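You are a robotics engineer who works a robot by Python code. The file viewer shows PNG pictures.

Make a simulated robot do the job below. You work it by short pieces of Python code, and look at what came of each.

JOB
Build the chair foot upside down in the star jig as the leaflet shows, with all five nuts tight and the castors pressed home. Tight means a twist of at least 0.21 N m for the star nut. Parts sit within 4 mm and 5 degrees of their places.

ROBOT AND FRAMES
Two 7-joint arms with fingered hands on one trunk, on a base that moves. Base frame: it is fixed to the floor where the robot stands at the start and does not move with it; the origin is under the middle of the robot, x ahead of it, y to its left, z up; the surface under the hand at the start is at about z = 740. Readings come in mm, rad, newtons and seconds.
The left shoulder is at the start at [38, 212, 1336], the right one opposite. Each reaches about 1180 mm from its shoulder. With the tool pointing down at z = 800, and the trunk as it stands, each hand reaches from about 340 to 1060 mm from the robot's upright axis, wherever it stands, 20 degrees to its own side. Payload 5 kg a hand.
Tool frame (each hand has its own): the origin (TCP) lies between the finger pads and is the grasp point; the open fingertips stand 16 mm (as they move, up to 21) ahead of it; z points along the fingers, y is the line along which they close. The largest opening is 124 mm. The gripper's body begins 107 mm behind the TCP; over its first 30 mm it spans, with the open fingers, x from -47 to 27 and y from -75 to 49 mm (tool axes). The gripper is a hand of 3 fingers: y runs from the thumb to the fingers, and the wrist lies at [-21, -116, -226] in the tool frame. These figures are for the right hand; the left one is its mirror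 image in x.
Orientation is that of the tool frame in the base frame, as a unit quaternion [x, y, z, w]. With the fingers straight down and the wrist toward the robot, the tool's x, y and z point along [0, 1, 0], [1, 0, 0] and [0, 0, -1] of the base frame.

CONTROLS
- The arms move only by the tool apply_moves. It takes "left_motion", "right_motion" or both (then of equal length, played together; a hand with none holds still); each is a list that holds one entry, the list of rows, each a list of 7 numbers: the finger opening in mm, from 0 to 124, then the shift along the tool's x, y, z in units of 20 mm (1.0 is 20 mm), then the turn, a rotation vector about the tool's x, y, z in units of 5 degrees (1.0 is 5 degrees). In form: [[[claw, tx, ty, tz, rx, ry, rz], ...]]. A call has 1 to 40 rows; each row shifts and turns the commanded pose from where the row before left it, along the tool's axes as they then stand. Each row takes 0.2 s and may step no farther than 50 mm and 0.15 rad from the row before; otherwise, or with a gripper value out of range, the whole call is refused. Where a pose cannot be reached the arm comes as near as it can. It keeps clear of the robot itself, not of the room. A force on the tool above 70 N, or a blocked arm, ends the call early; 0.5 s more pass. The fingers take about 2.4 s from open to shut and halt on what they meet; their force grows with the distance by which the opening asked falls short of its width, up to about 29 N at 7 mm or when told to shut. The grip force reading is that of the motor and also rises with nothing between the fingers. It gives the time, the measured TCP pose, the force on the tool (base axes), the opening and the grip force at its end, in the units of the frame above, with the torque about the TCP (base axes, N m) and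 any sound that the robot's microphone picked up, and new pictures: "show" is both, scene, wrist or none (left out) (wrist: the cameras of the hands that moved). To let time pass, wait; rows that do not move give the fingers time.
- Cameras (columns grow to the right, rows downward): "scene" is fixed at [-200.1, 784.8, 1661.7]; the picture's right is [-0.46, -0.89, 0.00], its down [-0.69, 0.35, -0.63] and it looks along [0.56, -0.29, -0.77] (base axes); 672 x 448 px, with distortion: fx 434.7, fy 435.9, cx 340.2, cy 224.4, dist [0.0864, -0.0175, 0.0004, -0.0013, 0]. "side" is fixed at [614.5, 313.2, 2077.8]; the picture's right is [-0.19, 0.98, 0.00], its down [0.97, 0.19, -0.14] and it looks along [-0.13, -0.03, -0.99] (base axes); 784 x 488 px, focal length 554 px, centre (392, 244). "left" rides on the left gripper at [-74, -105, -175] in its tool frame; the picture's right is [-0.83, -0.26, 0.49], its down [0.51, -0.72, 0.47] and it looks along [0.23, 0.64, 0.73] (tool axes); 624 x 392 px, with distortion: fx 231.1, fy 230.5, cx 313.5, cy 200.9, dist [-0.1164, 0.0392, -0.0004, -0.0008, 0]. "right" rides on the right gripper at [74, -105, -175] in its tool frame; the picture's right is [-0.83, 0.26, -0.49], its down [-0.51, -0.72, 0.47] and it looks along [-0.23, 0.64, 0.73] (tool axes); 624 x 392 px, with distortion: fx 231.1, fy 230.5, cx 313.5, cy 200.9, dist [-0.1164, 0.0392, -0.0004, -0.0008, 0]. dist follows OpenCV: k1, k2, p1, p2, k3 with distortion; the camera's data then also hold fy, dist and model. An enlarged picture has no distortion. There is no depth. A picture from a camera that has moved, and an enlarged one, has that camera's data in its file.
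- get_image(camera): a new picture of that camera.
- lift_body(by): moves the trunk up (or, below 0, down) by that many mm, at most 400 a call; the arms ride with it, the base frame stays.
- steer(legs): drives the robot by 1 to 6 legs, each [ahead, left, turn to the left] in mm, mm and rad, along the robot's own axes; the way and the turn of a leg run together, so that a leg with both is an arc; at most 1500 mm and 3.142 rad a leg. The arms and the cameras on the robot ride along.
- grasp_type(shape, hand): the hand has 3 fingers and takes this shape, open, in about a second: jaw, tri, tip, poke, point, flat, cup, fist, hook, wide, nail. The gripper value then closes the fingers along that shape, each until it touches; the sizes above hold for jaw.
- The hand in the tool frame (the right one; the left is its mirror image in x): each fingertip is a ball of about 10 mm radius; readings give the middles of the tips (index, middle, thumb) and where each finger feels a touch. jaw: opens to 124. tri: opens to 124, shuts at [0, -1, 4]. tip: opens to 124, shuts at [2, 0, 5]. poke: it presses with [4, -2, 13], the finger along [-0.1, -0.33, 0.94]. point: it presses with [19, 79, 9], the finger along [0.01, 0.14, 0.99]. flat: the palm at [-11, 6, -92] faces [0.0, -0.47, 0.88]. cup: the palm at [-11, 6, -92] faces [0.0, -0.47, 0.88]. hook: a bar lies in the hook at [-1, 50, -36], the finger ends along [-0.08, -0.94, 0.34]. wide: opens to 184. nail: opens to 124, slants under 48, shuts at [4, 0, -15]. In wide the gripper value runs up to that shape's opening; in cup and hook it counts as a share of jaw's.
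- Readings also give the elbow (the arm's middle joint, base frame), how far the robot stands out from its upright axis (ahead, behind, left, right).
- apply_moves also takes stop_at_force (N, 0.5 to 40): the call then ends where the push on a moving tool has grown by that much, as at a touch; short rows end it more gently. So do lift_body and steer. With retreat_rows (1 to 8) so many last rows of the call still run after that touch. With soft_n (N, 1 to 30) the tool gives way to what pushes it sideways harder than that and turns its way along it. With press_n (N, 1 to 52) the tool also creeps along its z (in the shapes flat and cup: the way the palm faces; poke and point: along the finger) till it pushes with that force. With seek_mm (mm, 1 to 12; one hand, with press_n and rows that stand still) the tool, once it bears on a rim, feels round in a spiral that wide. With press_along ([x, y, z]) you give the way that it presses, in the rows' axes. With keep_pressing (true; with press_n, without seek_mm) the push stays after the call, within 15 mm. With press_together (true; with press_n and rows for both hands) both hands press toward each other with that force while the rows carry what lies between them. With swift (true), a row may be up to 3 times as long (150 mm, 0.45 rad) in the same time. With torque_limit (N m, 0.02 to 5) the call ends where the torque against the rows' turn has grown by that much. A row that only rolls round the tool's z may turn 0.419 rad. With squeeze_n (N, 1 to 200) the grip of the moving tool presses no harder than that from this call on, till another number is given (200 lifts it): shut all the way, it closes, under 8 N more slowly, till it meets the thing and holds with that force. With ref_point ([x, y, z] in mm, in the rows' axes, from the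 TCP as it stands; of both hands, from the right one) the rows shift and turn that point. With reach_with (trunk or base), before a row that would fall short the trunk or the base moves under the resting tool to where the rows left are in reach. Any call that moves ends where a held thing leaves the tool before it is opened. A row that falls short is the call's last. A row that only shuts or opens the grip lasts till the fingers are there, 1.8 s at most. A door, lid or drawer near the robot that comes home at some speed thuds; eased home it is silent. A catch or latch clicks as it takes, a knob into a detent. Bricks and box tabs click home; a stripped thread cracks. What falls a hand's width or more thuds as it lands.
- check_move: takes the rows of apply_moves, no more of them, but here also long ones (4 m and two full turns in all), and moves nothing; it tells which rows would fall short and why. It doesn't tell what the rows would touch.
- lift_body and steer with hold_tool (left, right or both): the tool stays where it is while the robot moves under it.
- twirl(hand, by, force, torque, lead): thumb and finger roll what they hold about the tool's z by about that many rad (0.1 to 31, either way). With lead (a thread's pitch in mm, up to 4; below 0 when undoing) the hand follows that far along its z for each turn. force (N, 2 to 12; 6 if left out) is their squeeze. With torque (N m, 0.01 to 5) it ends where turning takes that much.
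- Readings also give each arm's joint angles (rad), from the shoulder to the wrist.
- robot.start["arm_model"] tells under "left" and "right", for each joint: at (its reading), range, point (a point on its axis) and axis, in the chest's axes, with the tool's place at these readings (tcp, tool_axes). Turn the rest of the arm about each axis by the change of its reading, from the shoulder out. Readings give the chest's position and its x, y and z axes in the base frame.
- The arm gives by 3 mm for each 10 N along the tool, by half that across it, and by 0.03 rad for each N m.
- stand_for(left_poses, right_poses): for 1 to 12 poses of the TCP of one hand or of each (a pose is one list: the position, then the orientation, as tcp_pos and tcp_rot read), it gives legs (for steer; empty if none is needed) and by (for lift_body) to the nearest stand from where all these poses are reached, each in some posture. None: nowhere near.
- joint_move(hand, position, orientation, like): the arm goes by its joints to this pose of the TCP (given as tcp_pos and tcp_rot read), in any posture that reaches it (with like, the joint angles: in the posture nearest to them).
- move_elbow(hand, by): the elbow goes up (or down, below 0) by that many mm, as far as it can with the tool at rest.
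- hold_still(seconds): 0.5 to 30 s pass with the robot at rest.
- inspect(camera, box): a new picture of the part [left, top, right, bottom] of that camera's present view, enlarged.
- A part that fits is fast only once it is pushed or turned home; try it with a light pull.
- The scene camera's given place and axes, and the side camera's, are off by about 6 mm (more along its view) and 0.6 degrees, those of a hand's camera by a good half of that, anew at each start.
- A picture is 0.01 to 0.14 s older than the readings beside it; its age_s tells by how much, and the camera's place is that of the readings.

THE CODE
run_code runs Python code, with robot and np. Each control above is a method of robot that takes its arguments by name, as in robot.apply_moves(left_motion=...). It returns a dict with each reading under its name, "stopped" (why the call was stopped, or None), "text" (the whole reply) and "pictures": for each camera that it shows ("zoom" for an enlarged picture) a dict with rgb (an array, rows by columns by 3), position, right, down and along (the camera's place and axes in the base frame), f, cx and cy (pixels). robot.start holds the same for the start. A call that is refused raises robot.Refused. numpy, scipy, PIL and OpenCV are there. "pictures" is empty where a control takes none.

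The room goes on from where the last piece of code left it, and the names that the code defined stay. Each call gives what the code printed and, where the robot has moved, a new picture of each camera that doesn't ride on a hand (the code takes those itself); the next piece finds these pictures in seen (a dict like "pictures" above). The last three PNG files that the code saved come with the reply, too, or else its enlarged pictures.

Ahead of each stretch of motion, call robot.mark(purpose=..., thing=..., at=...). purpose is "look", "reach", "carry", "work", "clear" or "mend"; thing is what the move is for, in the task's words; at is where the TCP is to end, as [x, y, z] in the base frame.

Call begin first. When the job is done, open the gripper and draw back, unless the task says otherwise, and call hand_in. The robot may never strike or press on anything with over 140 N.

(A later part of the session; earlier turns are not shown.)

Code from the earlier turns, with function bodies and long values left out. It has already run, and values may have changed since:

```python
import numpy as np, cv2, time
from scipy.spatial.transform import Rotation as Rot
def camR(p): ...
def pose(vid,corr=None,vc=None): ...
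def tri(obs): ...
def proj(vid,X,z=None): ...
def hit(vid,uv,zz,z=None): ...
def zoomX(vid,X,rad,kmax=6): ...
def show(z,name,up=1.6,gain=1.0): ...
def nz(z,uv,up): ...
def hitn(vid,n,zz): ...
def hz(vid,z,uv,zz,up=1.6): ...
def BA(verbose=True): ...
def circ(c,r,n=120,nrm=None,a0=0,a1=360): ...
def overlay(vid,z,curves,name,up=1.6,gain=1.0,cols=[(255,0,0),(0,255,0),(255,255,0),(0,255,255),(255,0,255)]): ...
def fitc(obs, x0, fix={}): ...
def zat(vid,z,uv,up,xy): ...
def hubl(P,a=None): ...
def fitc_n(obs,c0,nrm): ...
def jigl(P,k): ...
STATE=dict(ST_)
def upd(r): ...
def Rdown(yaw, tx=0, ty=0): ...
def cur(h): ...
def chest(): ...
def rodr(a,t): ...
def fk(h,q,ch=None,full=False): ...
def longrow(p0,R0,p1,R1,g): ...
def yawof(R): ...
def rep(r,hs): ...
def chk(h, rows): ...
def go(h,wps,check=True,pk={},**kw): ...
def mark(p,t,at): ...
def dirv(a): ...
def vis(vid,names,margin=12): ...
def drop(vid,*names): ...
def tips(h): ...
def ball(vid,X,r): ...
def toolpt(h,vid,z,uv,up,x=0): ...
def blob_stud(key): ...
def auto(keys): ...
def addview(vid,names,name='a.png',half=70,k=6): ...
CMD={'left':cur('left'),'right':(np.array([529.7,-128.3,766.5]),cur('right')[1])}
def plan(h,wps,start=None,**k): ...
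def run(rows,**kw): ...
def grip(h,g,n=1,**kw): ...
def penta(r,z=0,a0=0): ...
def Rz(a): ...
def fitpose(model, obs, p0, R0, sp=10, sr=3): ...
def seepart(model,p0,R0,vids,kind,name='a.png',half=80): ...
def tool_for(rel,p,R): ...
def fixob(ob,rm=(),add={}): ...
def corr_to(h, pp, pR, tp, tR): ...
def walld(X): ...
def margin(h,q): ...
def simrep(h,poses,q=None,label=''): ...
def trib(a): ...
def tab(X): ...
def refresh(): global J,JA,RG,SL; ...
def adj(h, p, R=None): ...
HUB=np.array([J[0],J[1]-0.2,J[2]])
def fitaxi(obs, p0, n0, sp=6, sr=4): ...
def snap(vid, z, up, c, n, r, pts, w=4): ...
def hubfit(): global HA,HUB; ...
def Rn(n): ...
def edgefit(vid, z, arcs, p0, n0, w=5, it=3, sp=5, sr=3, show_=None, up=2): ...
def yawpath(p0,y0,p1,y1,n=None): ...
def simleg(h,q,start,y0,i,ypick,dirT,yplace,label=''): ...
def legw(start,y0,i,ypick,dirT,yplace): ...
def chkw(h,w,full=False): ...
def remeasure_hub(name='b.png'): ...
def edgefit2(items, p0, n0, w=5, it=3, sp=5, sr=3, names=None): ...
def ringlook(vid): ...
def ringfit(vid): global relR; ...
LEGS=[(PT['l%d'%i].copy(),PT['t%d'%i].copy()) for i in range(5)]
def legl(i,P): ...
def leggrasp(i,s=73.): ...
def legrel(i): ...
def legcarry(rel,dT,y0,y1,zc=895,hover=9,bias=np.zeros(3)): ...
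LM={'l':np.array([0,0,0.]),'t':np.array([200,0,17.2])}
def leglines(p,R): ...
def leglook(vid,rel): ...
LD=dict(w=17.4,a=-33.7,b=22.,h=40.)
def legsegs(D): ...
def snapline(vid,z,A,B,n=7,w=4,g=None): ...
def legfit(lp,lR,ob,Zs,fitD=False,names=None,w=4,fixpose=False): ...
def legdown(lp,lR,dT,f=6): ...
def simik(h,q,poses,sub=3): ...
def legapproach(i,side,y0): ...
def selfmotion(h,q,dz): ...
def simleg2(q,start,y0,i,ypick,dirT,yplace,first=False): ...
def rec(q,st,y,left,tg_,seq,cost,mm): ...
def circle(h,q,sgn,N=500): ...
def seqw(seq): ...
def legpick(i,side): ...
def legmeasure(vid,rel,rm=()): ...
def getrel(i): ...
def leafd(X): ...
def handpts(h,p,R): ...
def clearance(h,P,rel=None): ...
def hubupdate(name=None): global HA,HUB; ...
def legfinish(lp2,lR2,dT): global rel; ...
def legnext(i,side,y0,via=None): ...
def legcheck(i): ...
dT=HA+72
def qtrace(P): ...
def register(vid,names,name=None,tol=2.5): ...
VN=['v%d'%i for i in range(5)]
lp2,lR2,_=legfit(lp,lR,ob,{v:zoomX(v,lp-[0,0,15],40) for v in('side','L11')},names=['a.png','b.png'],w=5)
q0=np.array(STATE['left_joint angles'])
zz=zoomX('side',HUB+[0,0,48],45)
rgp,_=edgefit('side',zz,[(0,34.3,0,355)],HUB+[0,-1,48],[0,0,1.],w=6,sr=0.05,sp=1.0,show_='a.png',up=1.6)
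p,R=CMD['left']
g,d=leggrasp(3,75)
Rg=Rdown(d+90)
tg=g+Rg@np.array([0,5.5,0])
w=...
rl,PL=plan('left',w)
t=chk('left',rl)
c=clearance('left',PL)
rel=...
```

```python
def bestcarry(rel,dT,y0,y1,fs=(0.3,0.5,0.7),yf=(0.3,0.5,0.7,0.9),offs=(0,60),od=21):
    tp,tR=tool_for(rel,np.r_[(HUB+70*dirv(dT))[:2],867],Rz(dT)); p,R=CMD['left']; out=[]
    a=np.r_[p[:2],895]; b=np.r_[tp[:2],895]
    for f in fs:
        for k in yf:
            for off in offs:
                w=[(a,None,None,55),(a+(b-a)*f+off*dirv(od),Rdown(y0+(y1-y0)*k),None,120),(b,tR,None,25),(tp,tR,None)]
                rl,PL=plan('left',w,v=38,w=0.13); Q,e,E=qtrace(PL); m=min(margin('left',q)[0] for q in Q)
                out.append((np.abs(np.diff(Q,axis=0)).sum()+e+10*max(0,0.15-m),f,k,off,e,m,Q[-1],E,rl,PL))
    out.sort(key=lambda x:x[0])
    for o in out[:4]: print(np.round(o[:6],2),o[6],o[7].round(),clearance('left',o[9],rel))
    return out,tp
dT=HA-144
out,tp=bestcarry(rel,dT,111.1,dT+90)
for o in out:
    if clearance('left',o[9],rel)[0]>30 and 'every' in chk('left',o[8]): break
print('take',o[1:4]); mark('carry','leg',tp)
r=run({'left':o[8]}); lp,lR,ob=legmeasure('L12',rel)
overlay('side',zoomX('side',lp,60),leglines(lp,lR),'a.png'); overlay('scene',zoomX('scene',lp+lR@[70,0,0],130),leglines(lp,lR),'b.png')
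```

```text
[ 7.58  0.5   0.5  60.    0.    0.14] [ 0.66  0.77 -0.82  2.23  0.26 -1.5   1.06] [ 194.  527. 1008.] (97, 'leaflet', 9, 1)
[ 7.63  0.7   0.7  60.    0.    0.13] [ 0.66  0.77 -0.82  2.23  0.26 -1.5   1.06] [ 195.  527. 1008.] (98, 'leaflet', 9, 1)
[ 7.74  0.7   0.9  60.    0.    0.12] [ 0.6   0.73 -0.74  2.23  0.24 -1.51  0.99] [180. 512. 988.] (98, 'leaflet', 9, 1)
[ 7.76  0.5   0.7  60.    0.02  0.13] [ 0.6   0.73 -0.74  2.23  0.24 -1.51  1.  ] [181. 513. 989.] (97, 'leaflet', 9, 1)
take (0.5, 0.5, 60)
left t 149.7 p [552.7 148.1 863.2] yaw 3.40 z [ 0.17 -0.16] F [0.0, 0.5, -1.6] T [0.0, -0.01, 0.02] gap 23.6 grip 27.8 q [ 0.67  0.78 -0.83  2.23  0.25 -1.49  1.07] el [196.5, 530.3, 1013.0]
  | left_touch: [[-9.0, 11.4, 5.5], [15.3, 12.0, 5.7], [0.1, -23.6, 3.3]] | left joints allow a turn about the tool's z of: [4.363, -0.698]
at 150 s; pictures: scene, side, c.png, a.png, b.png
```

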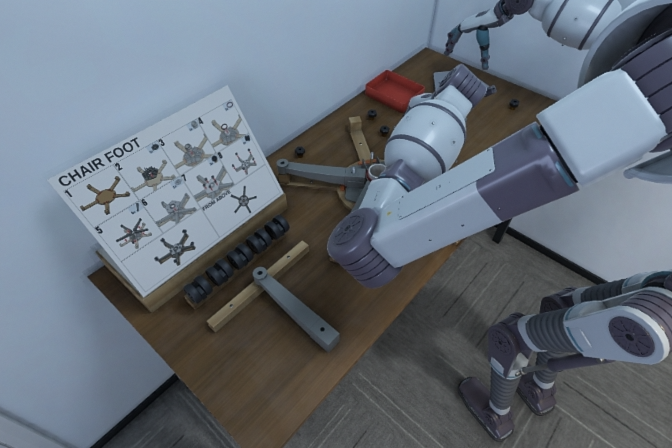

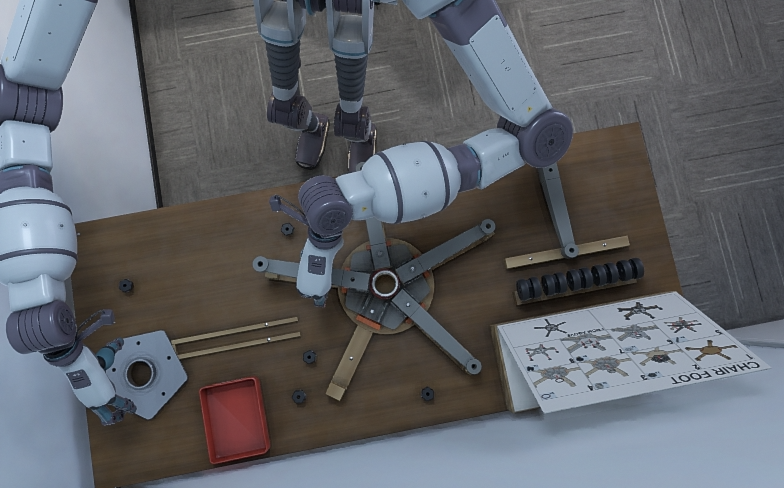

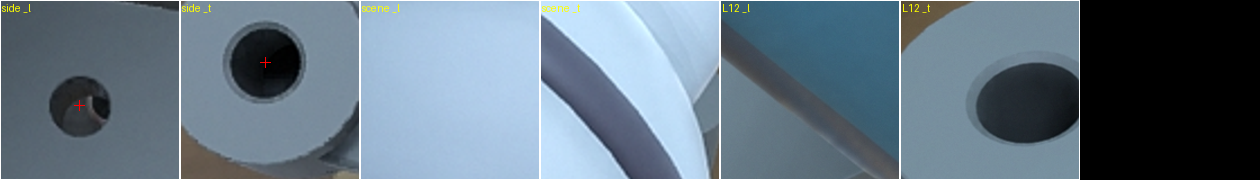

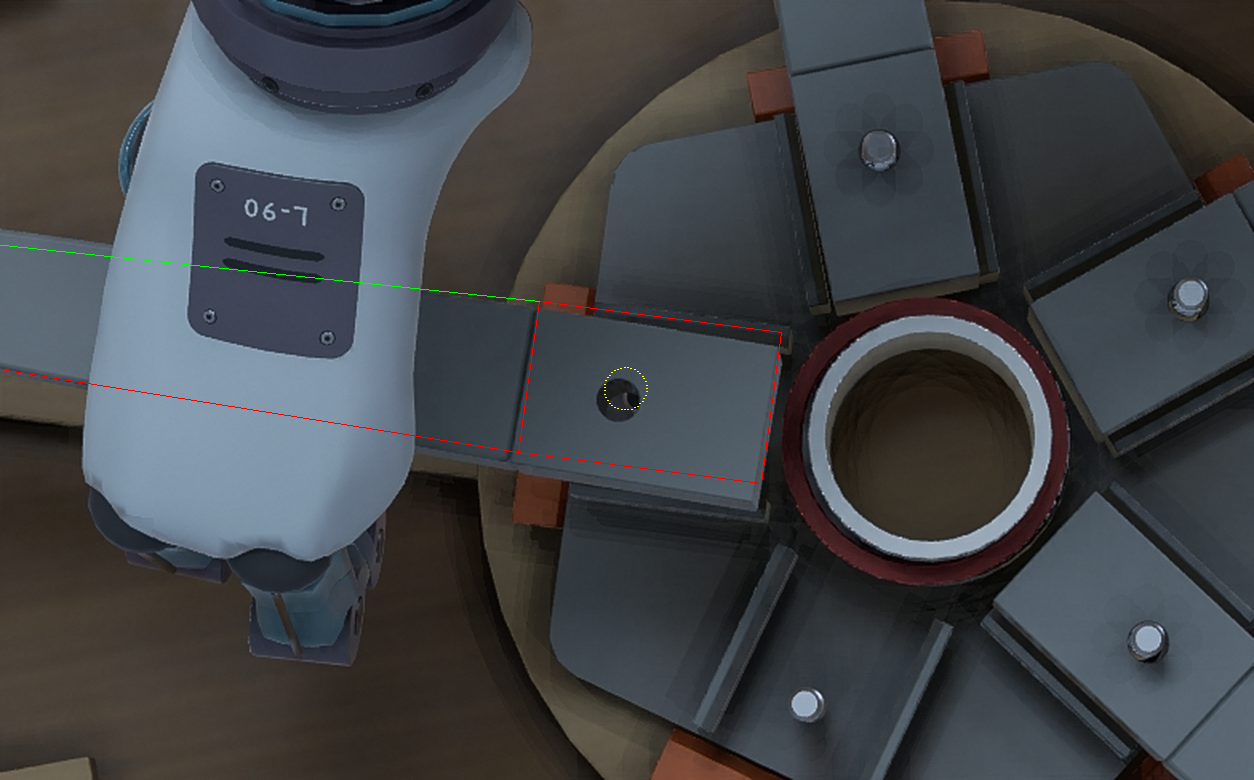

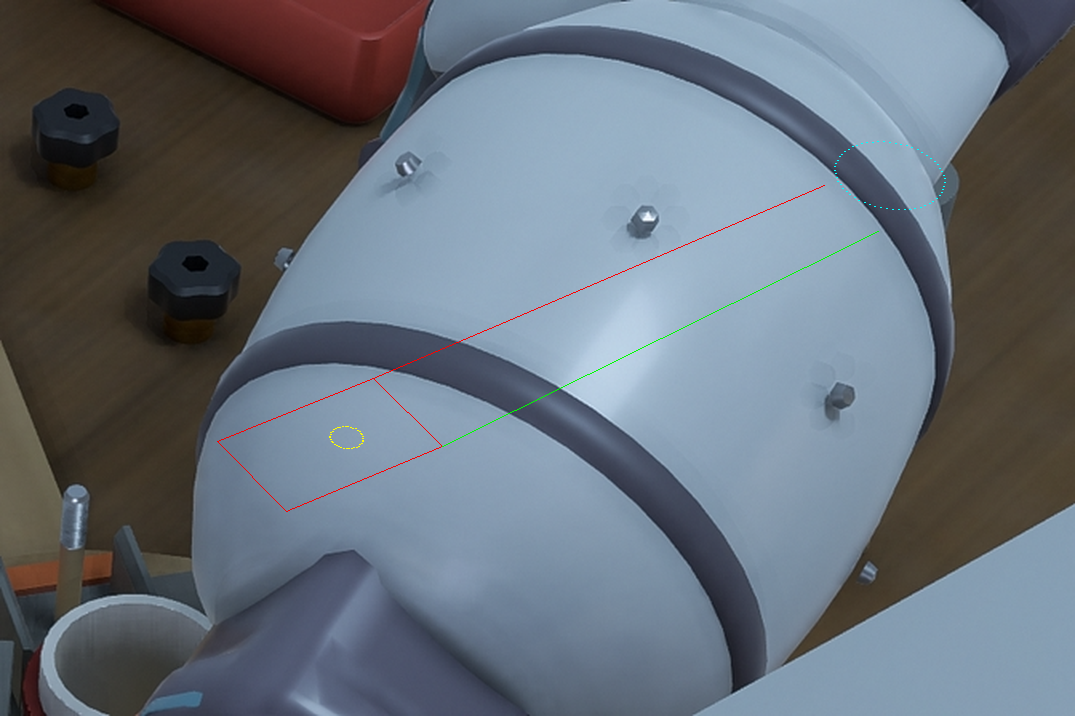

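```python
hubupdate()
register('L12',VN+['s3','s4','s0','n2','n1','r1','r2'],'c.png')
ob=fixob(ob,[],{('side','l'):(79.5,106),('side','t'):(84,62),('L12','t'):(130,100)})
lp2,lR2,_=legfit(lp,lR,ob,{'side':zoomX('side',lp-[0,0,15],40),'L12':zoomX('L12',lp-[0,0,15],40)},names=['a.png','b.png'],w=4)
print('bottom of hole',lp2-40*lR2[:,2],'stud',HUB+70*dirv(dT))
```

```text
hub [536.5  291.57 752.  ] 57.31 (0, 3, 4)
registered L12 7 [ 0.93 -1.17  0.51 -0.71 -0.28  0.39] max res 3.5
holes res 1.3 edges 25 inl 25 p [544.99 220.49 868.08] dir -88.35 pitch(tip up) 0.37 roll 1.98 
bottom of hole [546.38 220.27 828.1 ] stud [540.67 221.69 752.  ]
at 150 s; pictures: c.png, a.png, b.png
```

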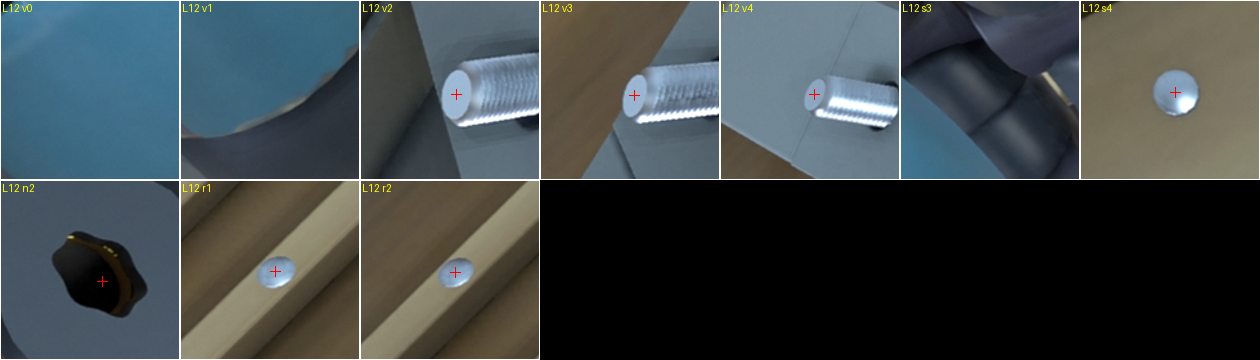

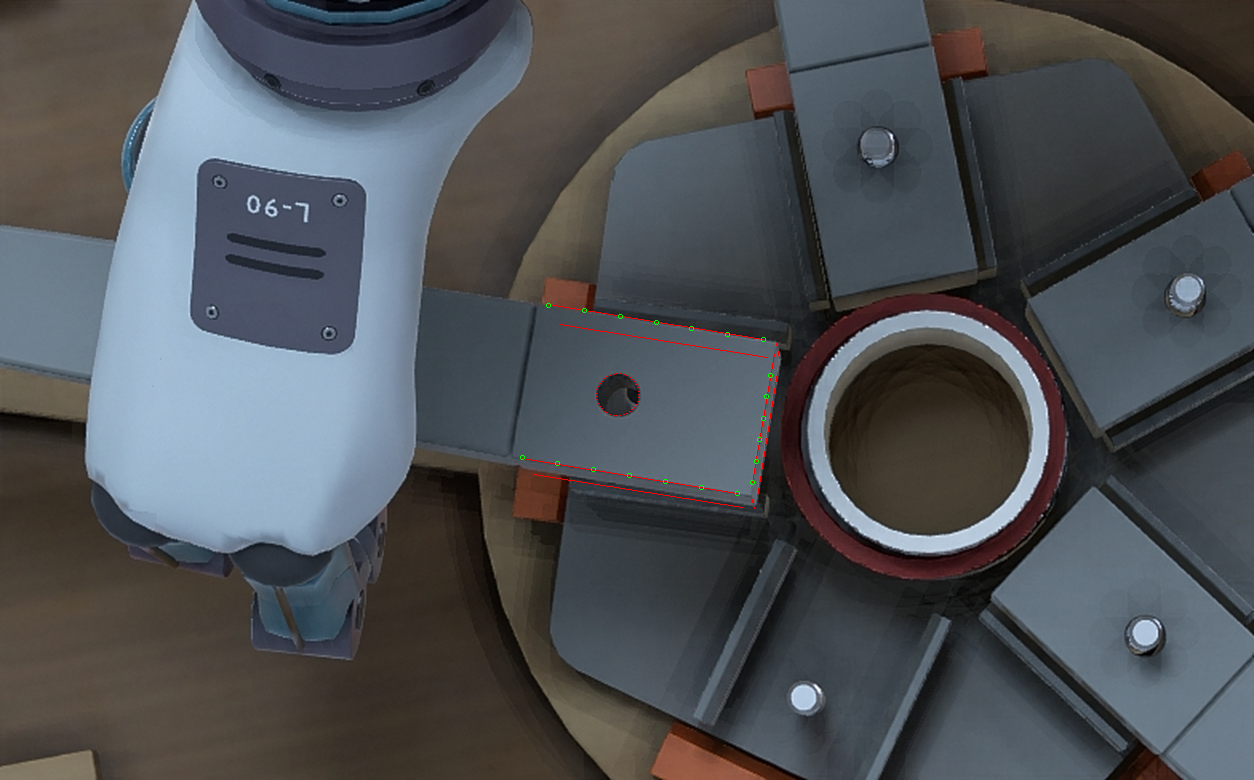

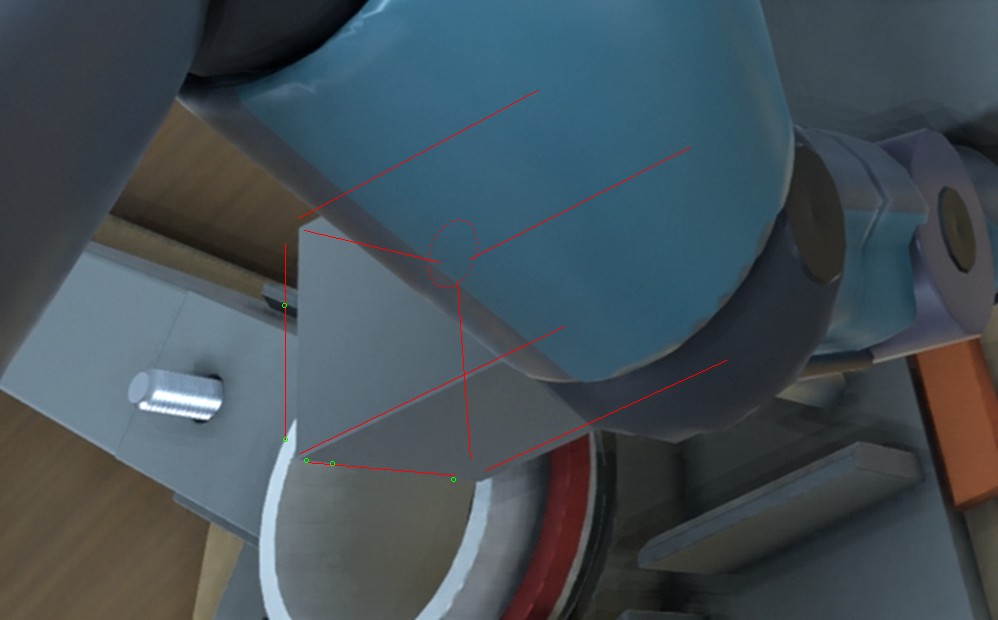

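```python
LM2=dict(LM); zc12=zoomX('L12',lp-[0,0,15],40)
LM.update(c1=np.array([LD['a'],LD['w'],0]),c2=np.array([LD['a'],-LD['w'],0]),c3=np.array([LD['a'],-LD['w'],-LD['h']]))
ob3=ob+[('L12',n,nz(zc12,uv,1.6)) for n,uv in dict(c1=(299,228),c2=(296,460),c3=(482,481)).items()]
lp2,lR2,_=legfit(lp2,lR2,ob3,{'side':zoomX('side',lp-[0,0,15],40),'L12':zc12},names=['a.png','b.png'],w=3)
for k in('c1','c2','c3'): LM.pop(k)
print('bottom of hole',lp2-40*lR2[:,2],'stud',HUB+70*dirv(dT))
```

```text
holes res 1.5 edges 39 inl 39 p [544.91 220.34 866.28] dir -88.40 pitch(tip up) 0.93 roll 1.10 
bottom of hole [545.7  219.71 826.29] stud [540.67 221.69 752.  ]
at 150 s; pictures: a.png, b.png
```

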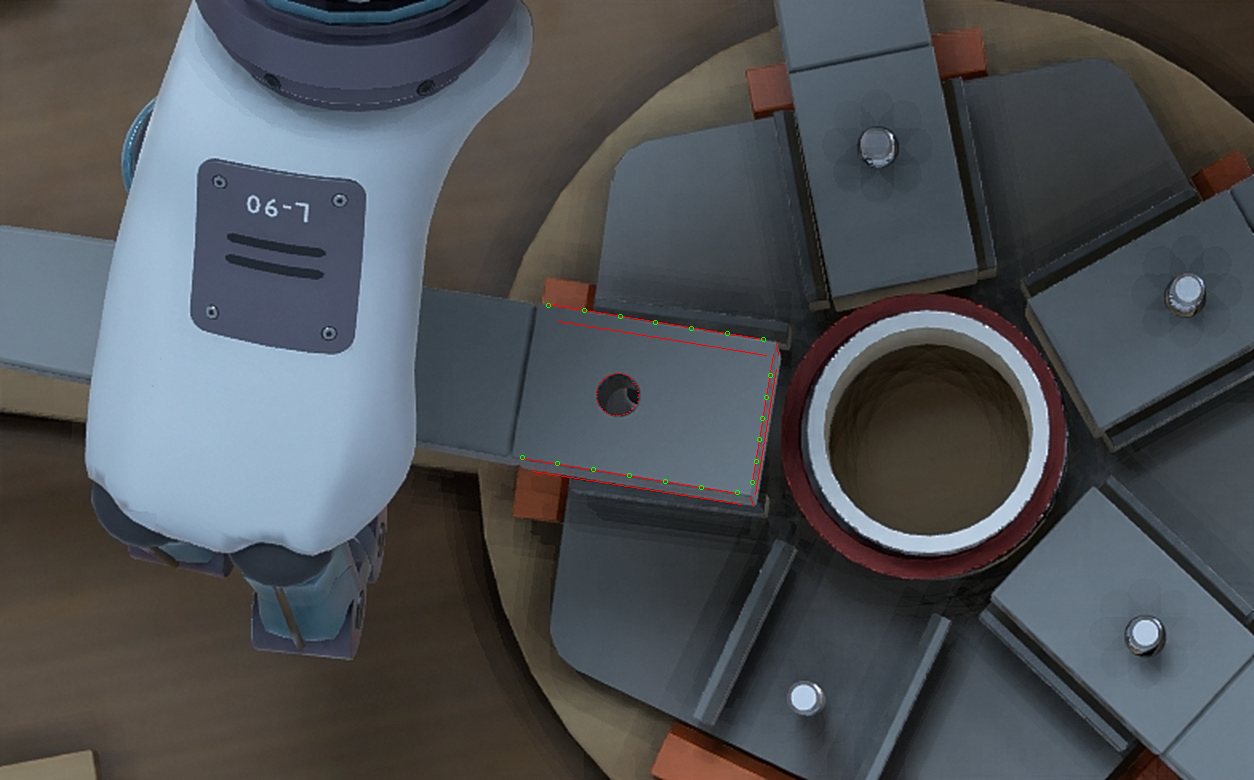

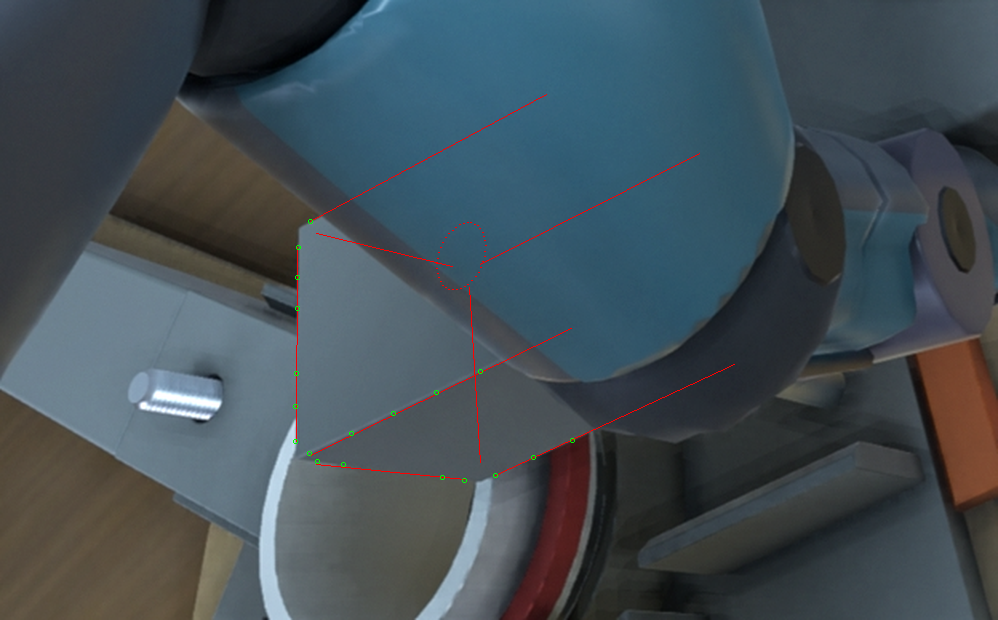

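```python
def legdown(lp,lR,dT,f=6,out=0.):
    st=HUB+(70+out)*dirv(dT); p,R=cur('left'); rl_=(R.T@(lp-p),R.T@lR)
    a,Ra=corr_to('left',lp,lR,np.r_[st[:2],818+40+4],Rz(dT)); mark('carry','leg',a-[0,0,62])
    r=go('left',[(a,Ra,None)],pk=dict(v=6,acc=0.5))
    p,R=cur('left'); X=p+R@(rl_[0]+rl_[1]@[0,0,-40]); e=np.r_[(st-X)[:2],0]; print('left over',e,X[2])
    a=CMD['left'][0]+e*0.8; dz=X[2]-760+2
    return go('left',[(a-[0,0,2],None,None,1.5),(a-[0,0,dz],None,None)],pk=dict(v=6,acc=0.5),stop_at_force=f)
def legfinish(lp2,lR2,dT,out=0.):
    global rel
    p,R=cur('left'); rel=(R.T@(lp2-p),R.T@lR2)
    r=legdown(lp2,lR2,dT,out=out)
    p,R=cur('left'); X=p+R@rel[0]; print('leg now',X,'stud',HUB+70*dirv(dT))
    show(zoomX('side',HUB+70*dirv(dT)+[0,0,40],40),'b.png',1.6,1.2)
    return X
dT=57.39-144
X=legfinish(lp2,lR2,dT,0.6)
```

```text
left t 150.5 p [550.  149.6 857.9] yaw 4.95 z [-0.99  0.28] F [1.5, -0.2, -3.2] T [0.0, 0.02, -0.02] gap 23.6 grip 27.9 q [ 0.67  0.76 -0.83  2.22  0.25 -1.52  1.08] el [197.0, 524.5, 1006.4]
  | left_touch: [[-7.8, 11.7, 4.4], [14.8, 11.5, 5.0], [0.1, -22.2, 3.2]] | left joints allow a turn about the tool's z of: [4.363, -0.698]
left over [ 0.34 -0.18  0.  ] 821.7228763475077
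STOPPED: stopped in row 5 (left hand): the force on the tool changed by as much as was asked; the commanded pose now lies on the row's line, as far along as the tool got
left t 152.0 p [550.5 148.7 845.7] yaw 4.95 z [-1.08  0.52] F [1.1, 0.5, -1.6] T [-0.02, -0.01, -0.04] gap 23.6 grip 27.8 q [ 0.66  0.76 -0.84  2.21  0.23 -1.5   1.08] el [195.2, 522.6, 1004.3]
  | left_touch: [[-7.3, 12.5, 4.5], [14.3, 11.8, 4.8], [0.6, -21.9, 4.2]] | left joints allow a turn about the tool's z of: [4.363, -0.698] | stopped in row 5 (left hand): the force on the tool changed by as much as was asked; the commanded pose now lies on the row's line, as far along as the tool got
leg now [540.85 220.66 849.84] stud [540.64 221.69 752.  ]
at 152 s; pictures: scene, side, b.png
```

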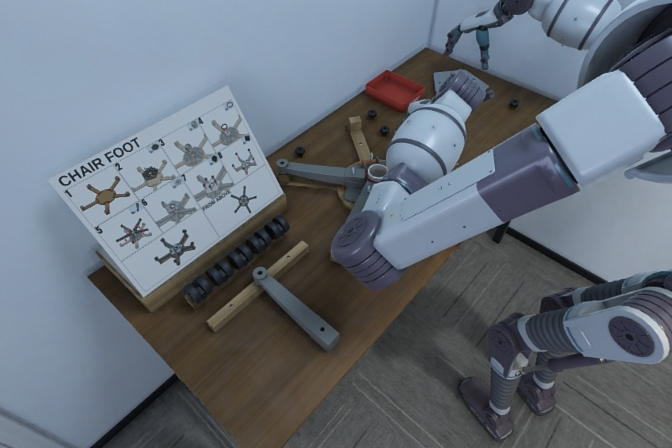

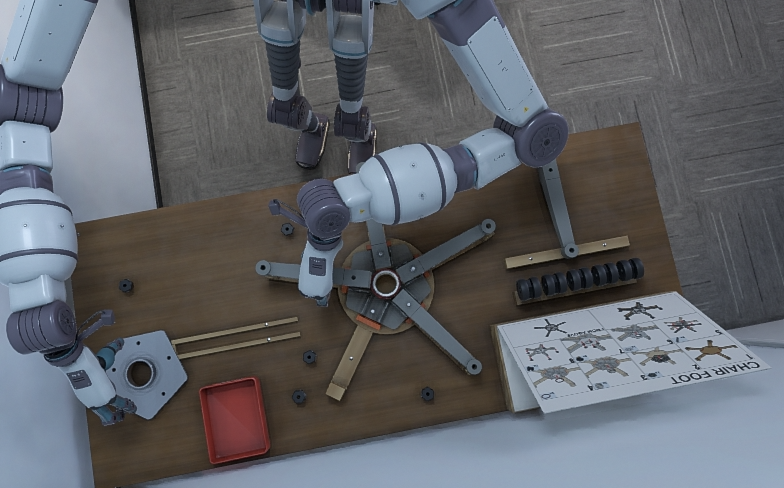

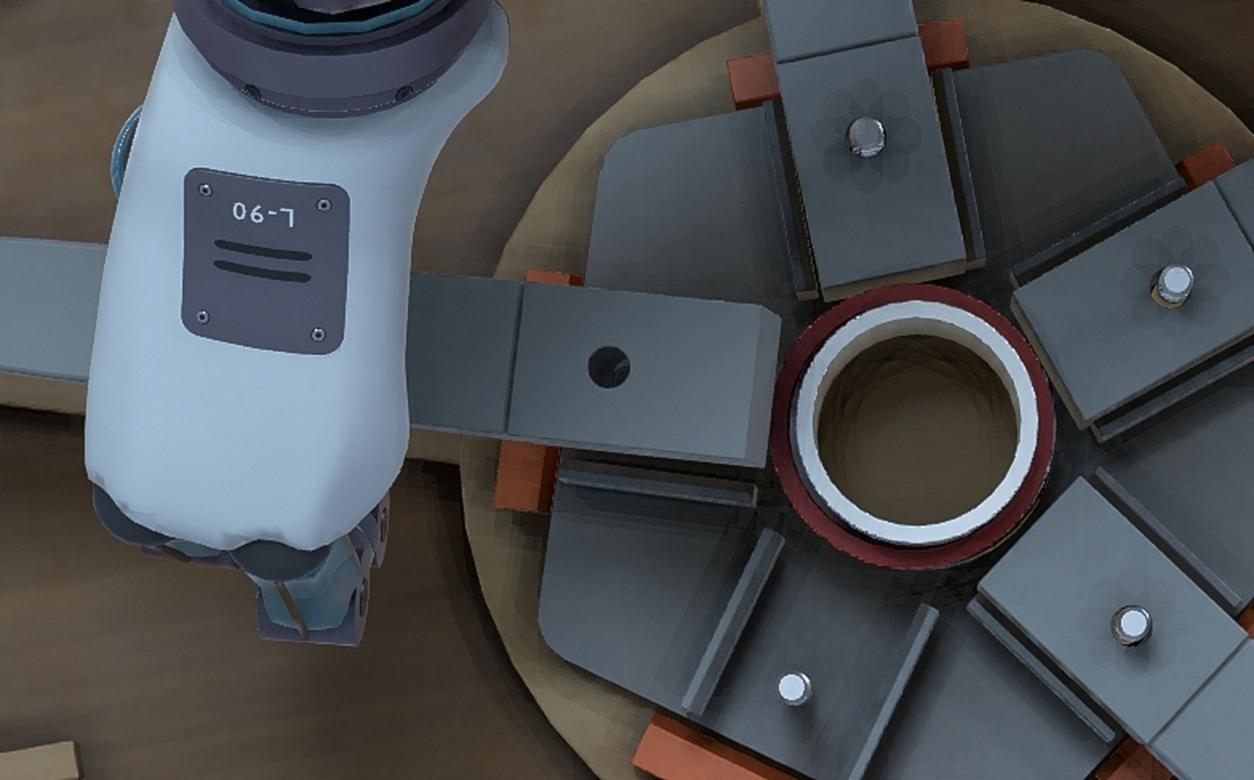

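```python
hubupdate()
lp,lR,ob=legmeasure('L13',rel)
register('L13',VN+['s4','n2','n1','r1','r2'])
zc13=zoomX('L13',lp-[0,0,15],40); show(zc13,'a.png'); zt13=zoomX('L13',lp+lR@[200,0,10],40); show(zt13,'b.png')
```

```text
hub [536.03 293.27 752.  ] 57.31 (0, 3, 4)
registered L13 7 [ 0.    0.06  0.3   0.32 -0.72  0.31] max res 4.9
at 152 s; pictures: c.png, a.png, b.png
```

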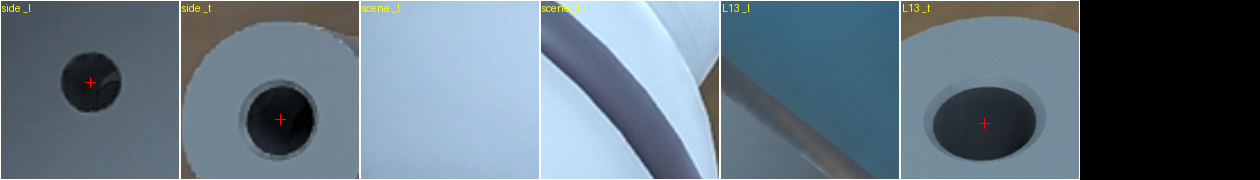

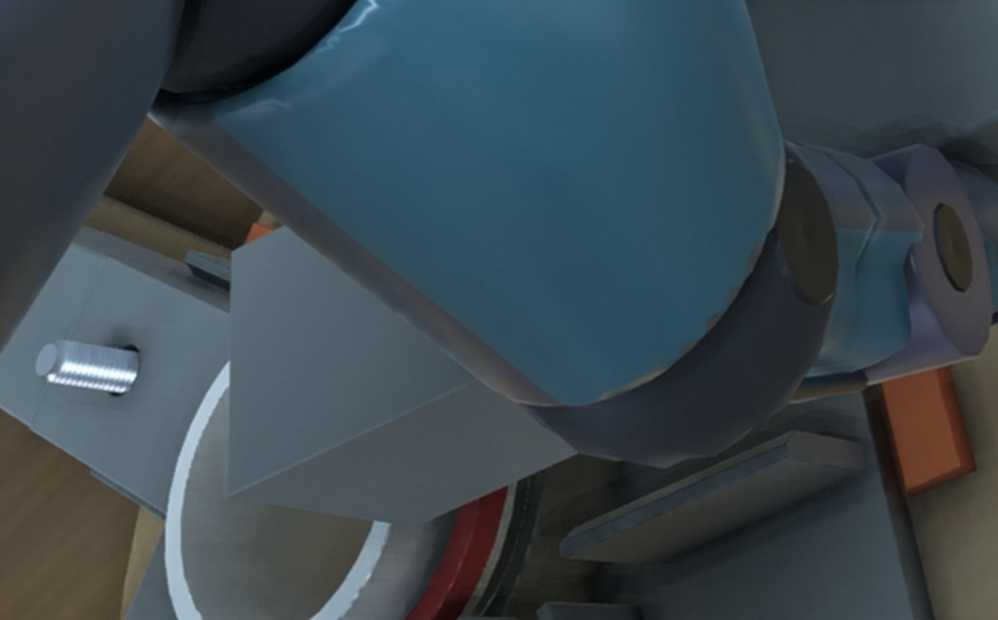

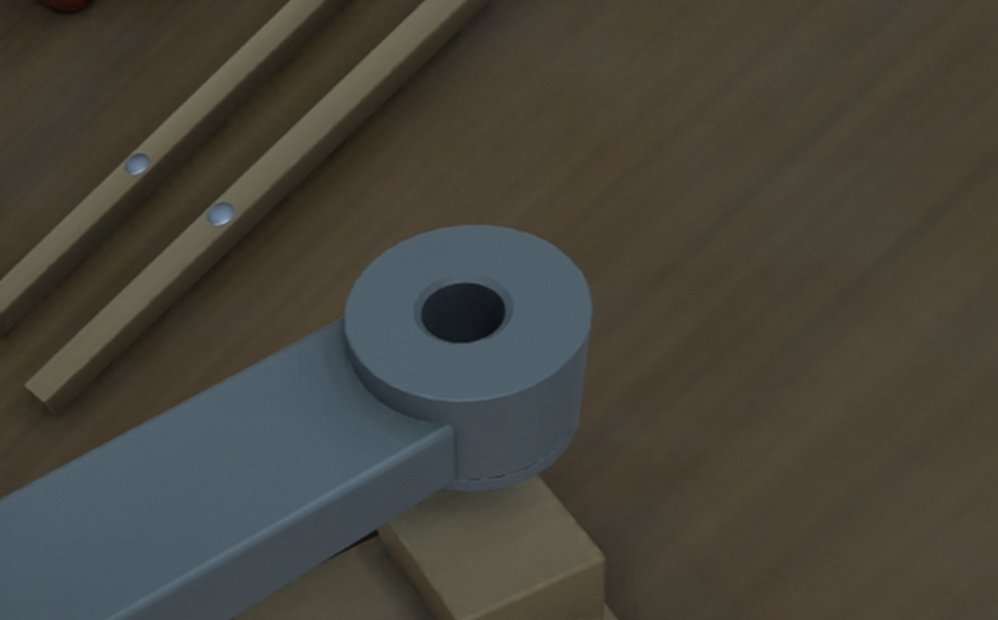

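```python
def legfitc(lp,lR,ob,vid,zc,corners,names=['a.png','b.png']):
    LM.update(c1=np.array([LD['a'],LD['w'],0]),c2=np.array([LD['a'],-LD['w'],0]),c3=np.array([LD['a'],-LD['w'],-LD['h']]))
    ob3=ob+[(vid,n,nz(zc,uv,1.6)) for n,uv in corners.items()]
    p,R=fitpose(LM,ob3,lp,lR,sp=20,sr=10)
    out=legfit(p,R,ob3,{'side':zoomX('side',p-[0,0,15],40),vid:zc},names=names,w=3)
    for k in('c1','c2','c3'): LM.pop(k)
    print('bottom of hole',out[0]-40*out[1][:,2],'stud',HUB+70*dirv(dT)); return out[:2]
ob=fixob(ob,[],{('side','t'):(99,122),('L13','t'):(84,119)})
lp2,lR2=legfitc(lp,lR,ob,'L13',zc13,dict(c1=(231,253),c2=(228,495),c3=(414,528)))
```

```text
fit res 1.53 delta [-1.04 -0.1   5.34  4.73  1.22  1.4 ]
holes res 1.1 edges 42 inl 42 p [539.68 220.91 855.07] dir -85.35 pitch(tip up) -4.49 roll -0.54 
bottom of hole [539.05 224.   815.2 ] stud [540.17 223.39 752.  ]
at 152 s; pictures: a.png, b.png
```

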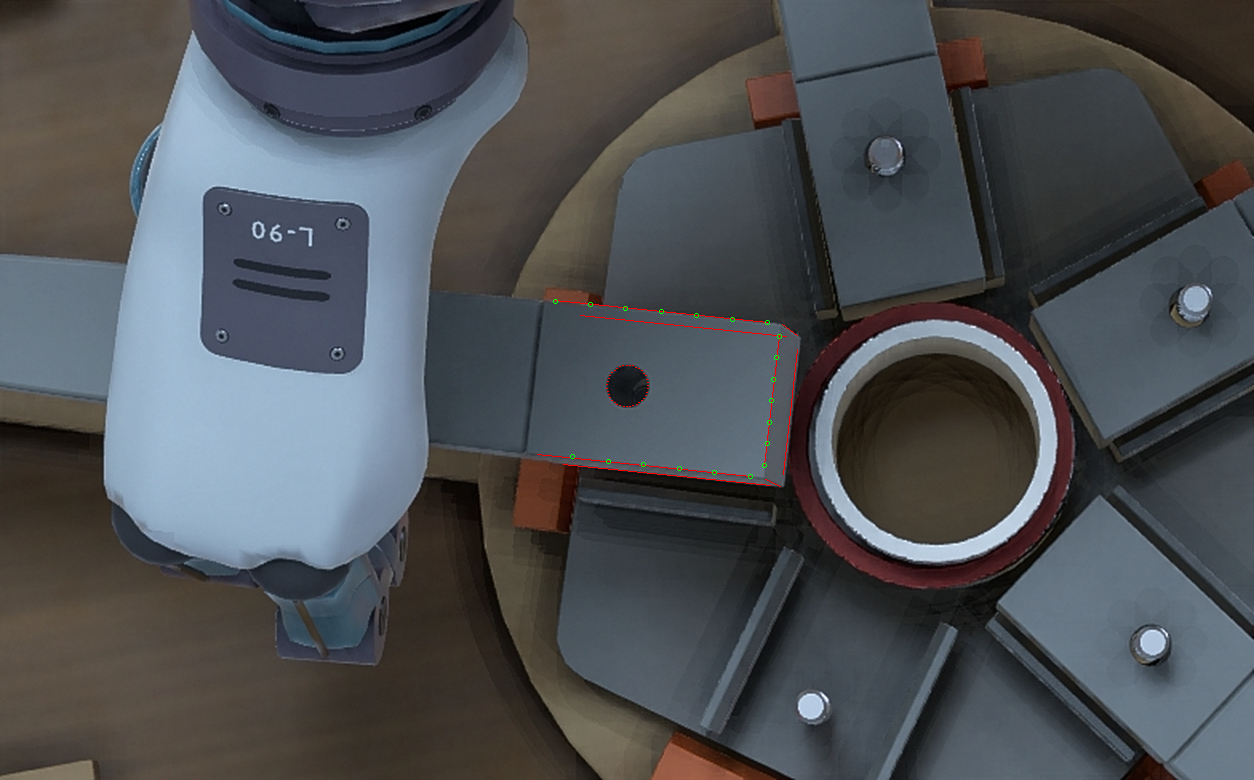

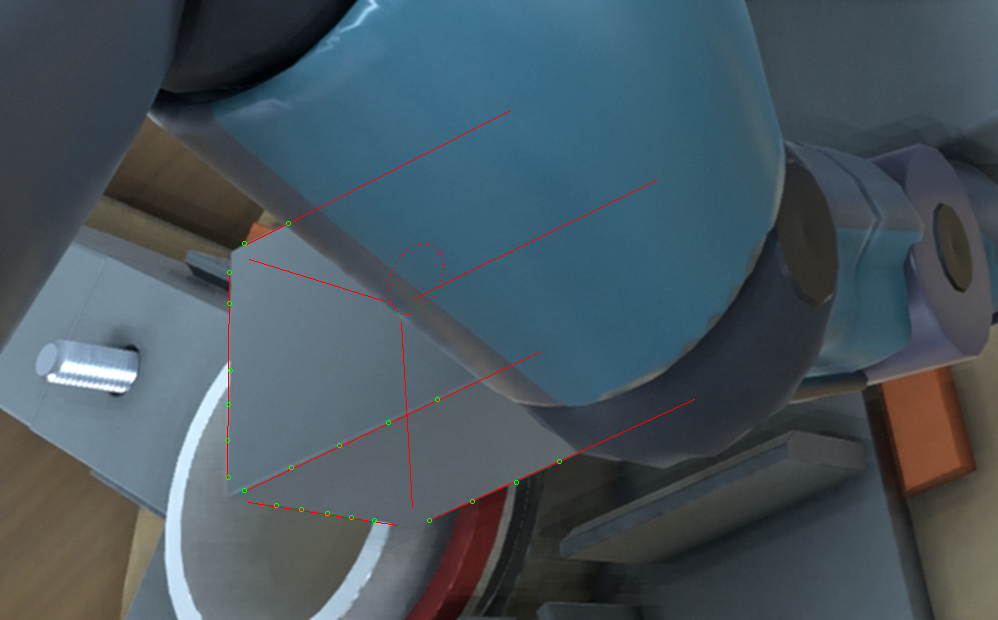

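```python
p,R=cur('left'); rel=(R.T@(lp2-p),R.T@lR2)
st=HUB+70.2*dirv(dT); a,Ra=corr_to('left',lp2,lR2,np.r_[st[:2],855.],Rz(dT)@Rot.from_euler('y',0.3,degrees=True).as_matrix())
mark('mend','leg',a)
r=go('left',[(a,Ra,None)],pk=dict(v=3,w=0.03))
hubupdate(); lp,lR,ob=legmeasure('L14',rel); register('L14',VN+['s4','n2','n1','r1','r2'])
zc=zoomX('L14',lp-[0,0,15],40)
lp2,lR2,_=legfit(lp,lR,[o for o in ob if o[0]=='side'],{'side':zoomX('side',lp-[0,0,15],40),'L14':zc},names=['a.png','b.png'],w=6)
print('bottom of hole',lp2-40*lR2[:,2],'stud',HUB+70*dirv(dT))
```

```text
left t 153.2 p [548.3 149.7 850.9] yaw 4.04 z [-0.37 -3.42] F [-0.1, 0.3, -2.1] T [0.06, -0.02, -0.03] gap 23.6 grip 27.7 q [ 0.63  0.79 -0.8   2.22  0.28 -1.42  1.09] el [182.3, 535.6, 1009.3]
  | left_touch: [[-7.9, 11.6, 5.1], [14.8, 11.5, 5.1], [0.3, -22.1, 3.9]] | left joints allow a turn about the tool's z of: [4.363, -0.698]
hub [536.12 293.35 752.  ] 57.30 (0, 2, 3, 4)
registered L14 7 [-0.87  0.41  1.13  0.49 -1.68 -0.51] max res 2.2
holes res 0.9 edges 44 inl 44 p [539.29 222.95 855.09] dir -86.20 pitch(tip up) -0.61 roll 0.02 
bottom of hole [539.27 223.37 815.09] stud [540.26 223.47 752.  ]
at 153 s; pictures: scene, side, c.png, a.png, b.png
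```

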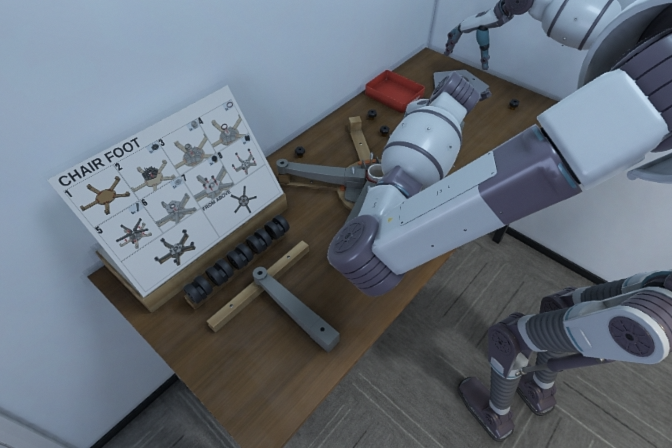

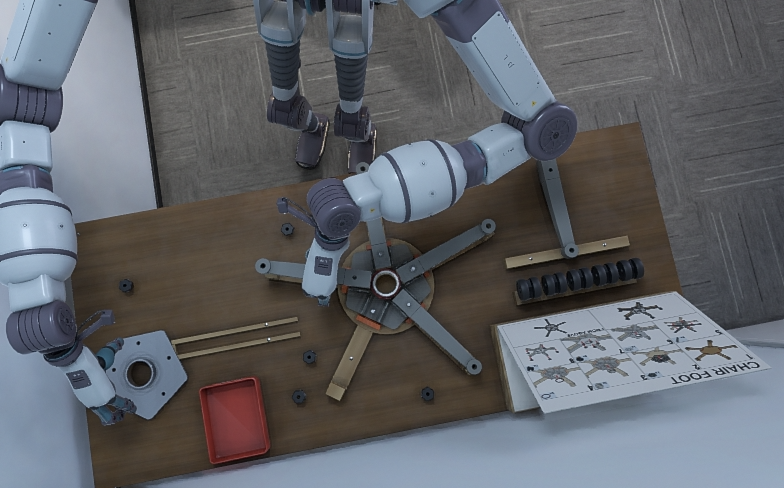

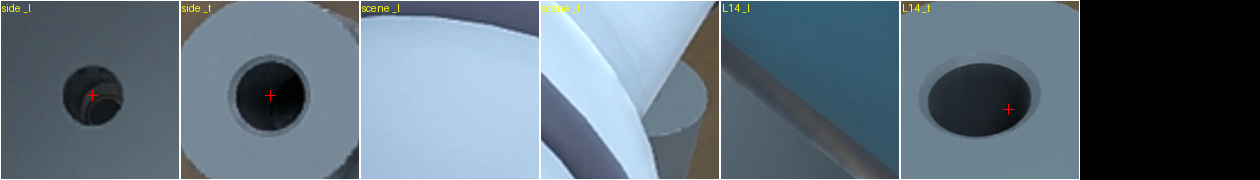

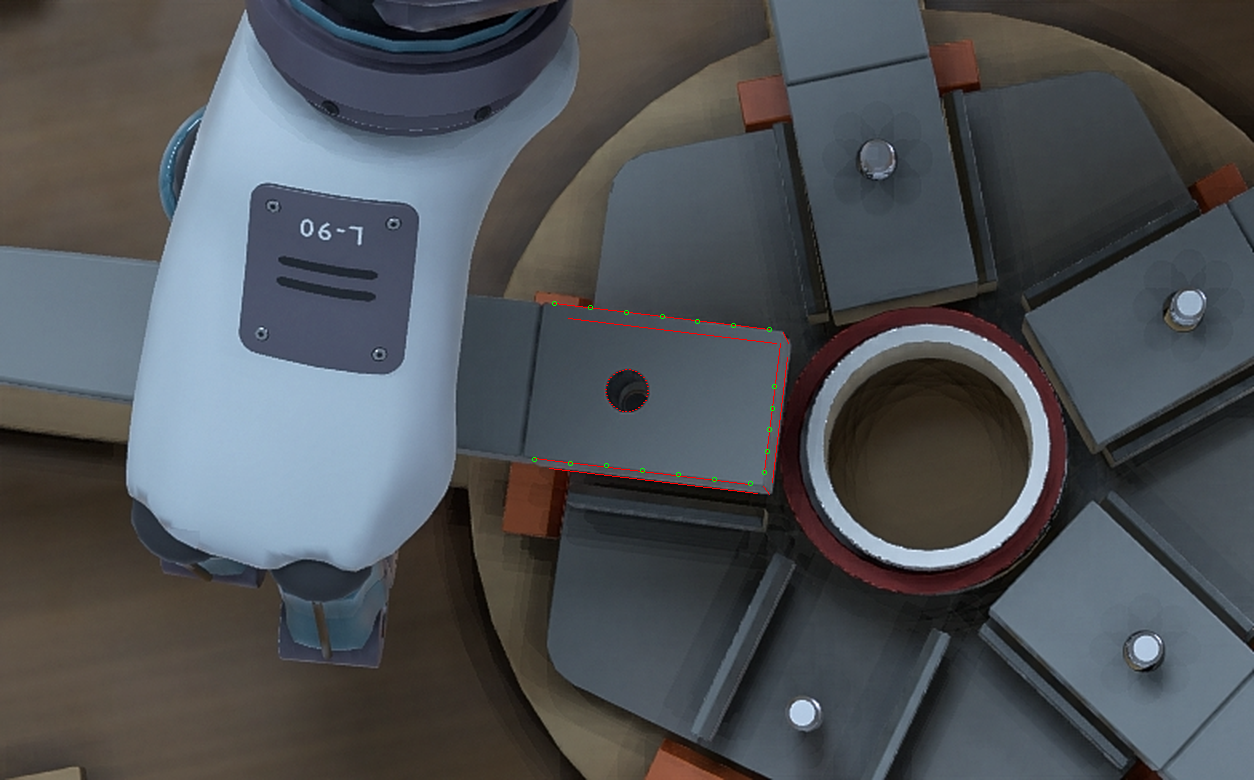

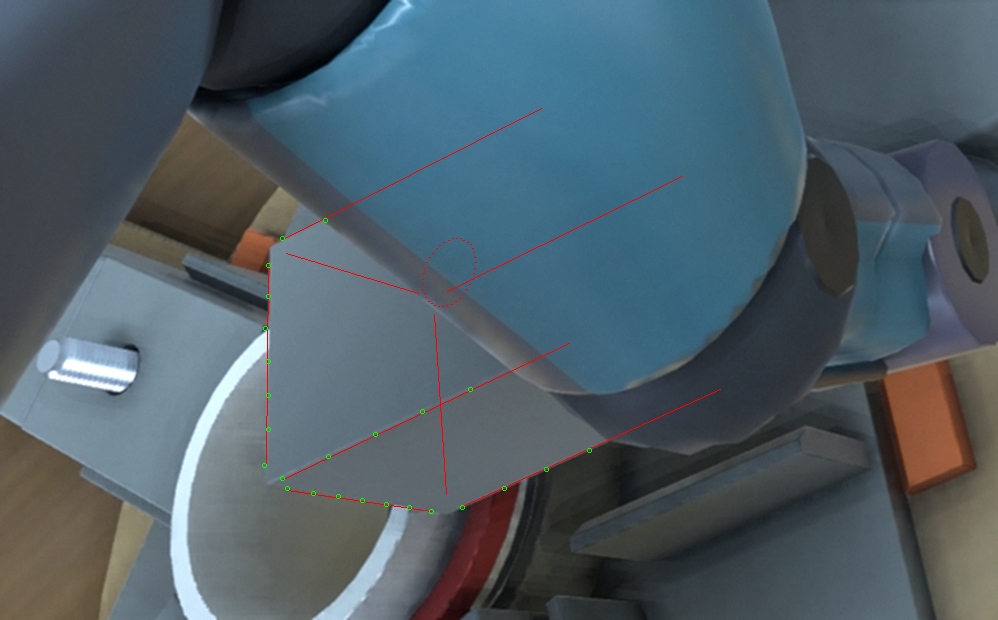

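```python
import inspect as _i
p,R=cur('left'); rel=(R.T@(lp2-p),R.T@lR2); print(lp2,dT)
st=HUB+(70.04+0.4)*dirv(dT); print(st)
a,Ra=corr_to('left',lp2,lR2,np.r_[st[:2],lp2[2]-2],Rz(dT)); print(a-CMD['left'][0])
dz=lp2[2]-2-800+1.5
mark('carry','leg',a-[0,0,dz])
r=go('left',[(a,Ra,None,1.0),(a-[0,0,dz],Ra,None)],pk=dict(v=6,acc=0.5),stop_at_force=6)
p,R=cur('left'); X=p+R@rel[0]; print('leg now',X,'stud',HUB+70*dirv(dT))
show(zoomX('side',HUB+70*dirv(dT)+[0,0,40],60),'b.png',1.6,1.2)
```

```text
[539.29 222.95 855.09] -86.61
[540.29 223.03 752.  ]
[ 0.47 -0.02 -1.22]
left t 155.9 p [550.6 150.7 796.9] yaw 3.47 z [-0.12 -4.13] F [0.1, 0.6, -0.7] T [-0.05, -0.07, -0.02] gap 23.6 grip 28.4 q [ 0.58  0.79 -0.83  2.14  0.21 -1.3   1.1 ] el [163.2, 529.2, 1000.0]
  | left_touch: [[-8.0, 11.7, 4.1], [14.8, 12.1, 5.6], [-0.1, -22.1, 4.0]] | left joints allow a turn about the tool's z of: [4.363, -1.745]
leg now [542.28 224.08 800.13] stud [540.26 223.47 752.  ]
at 156 s; pictures: scene, side, b.png
```

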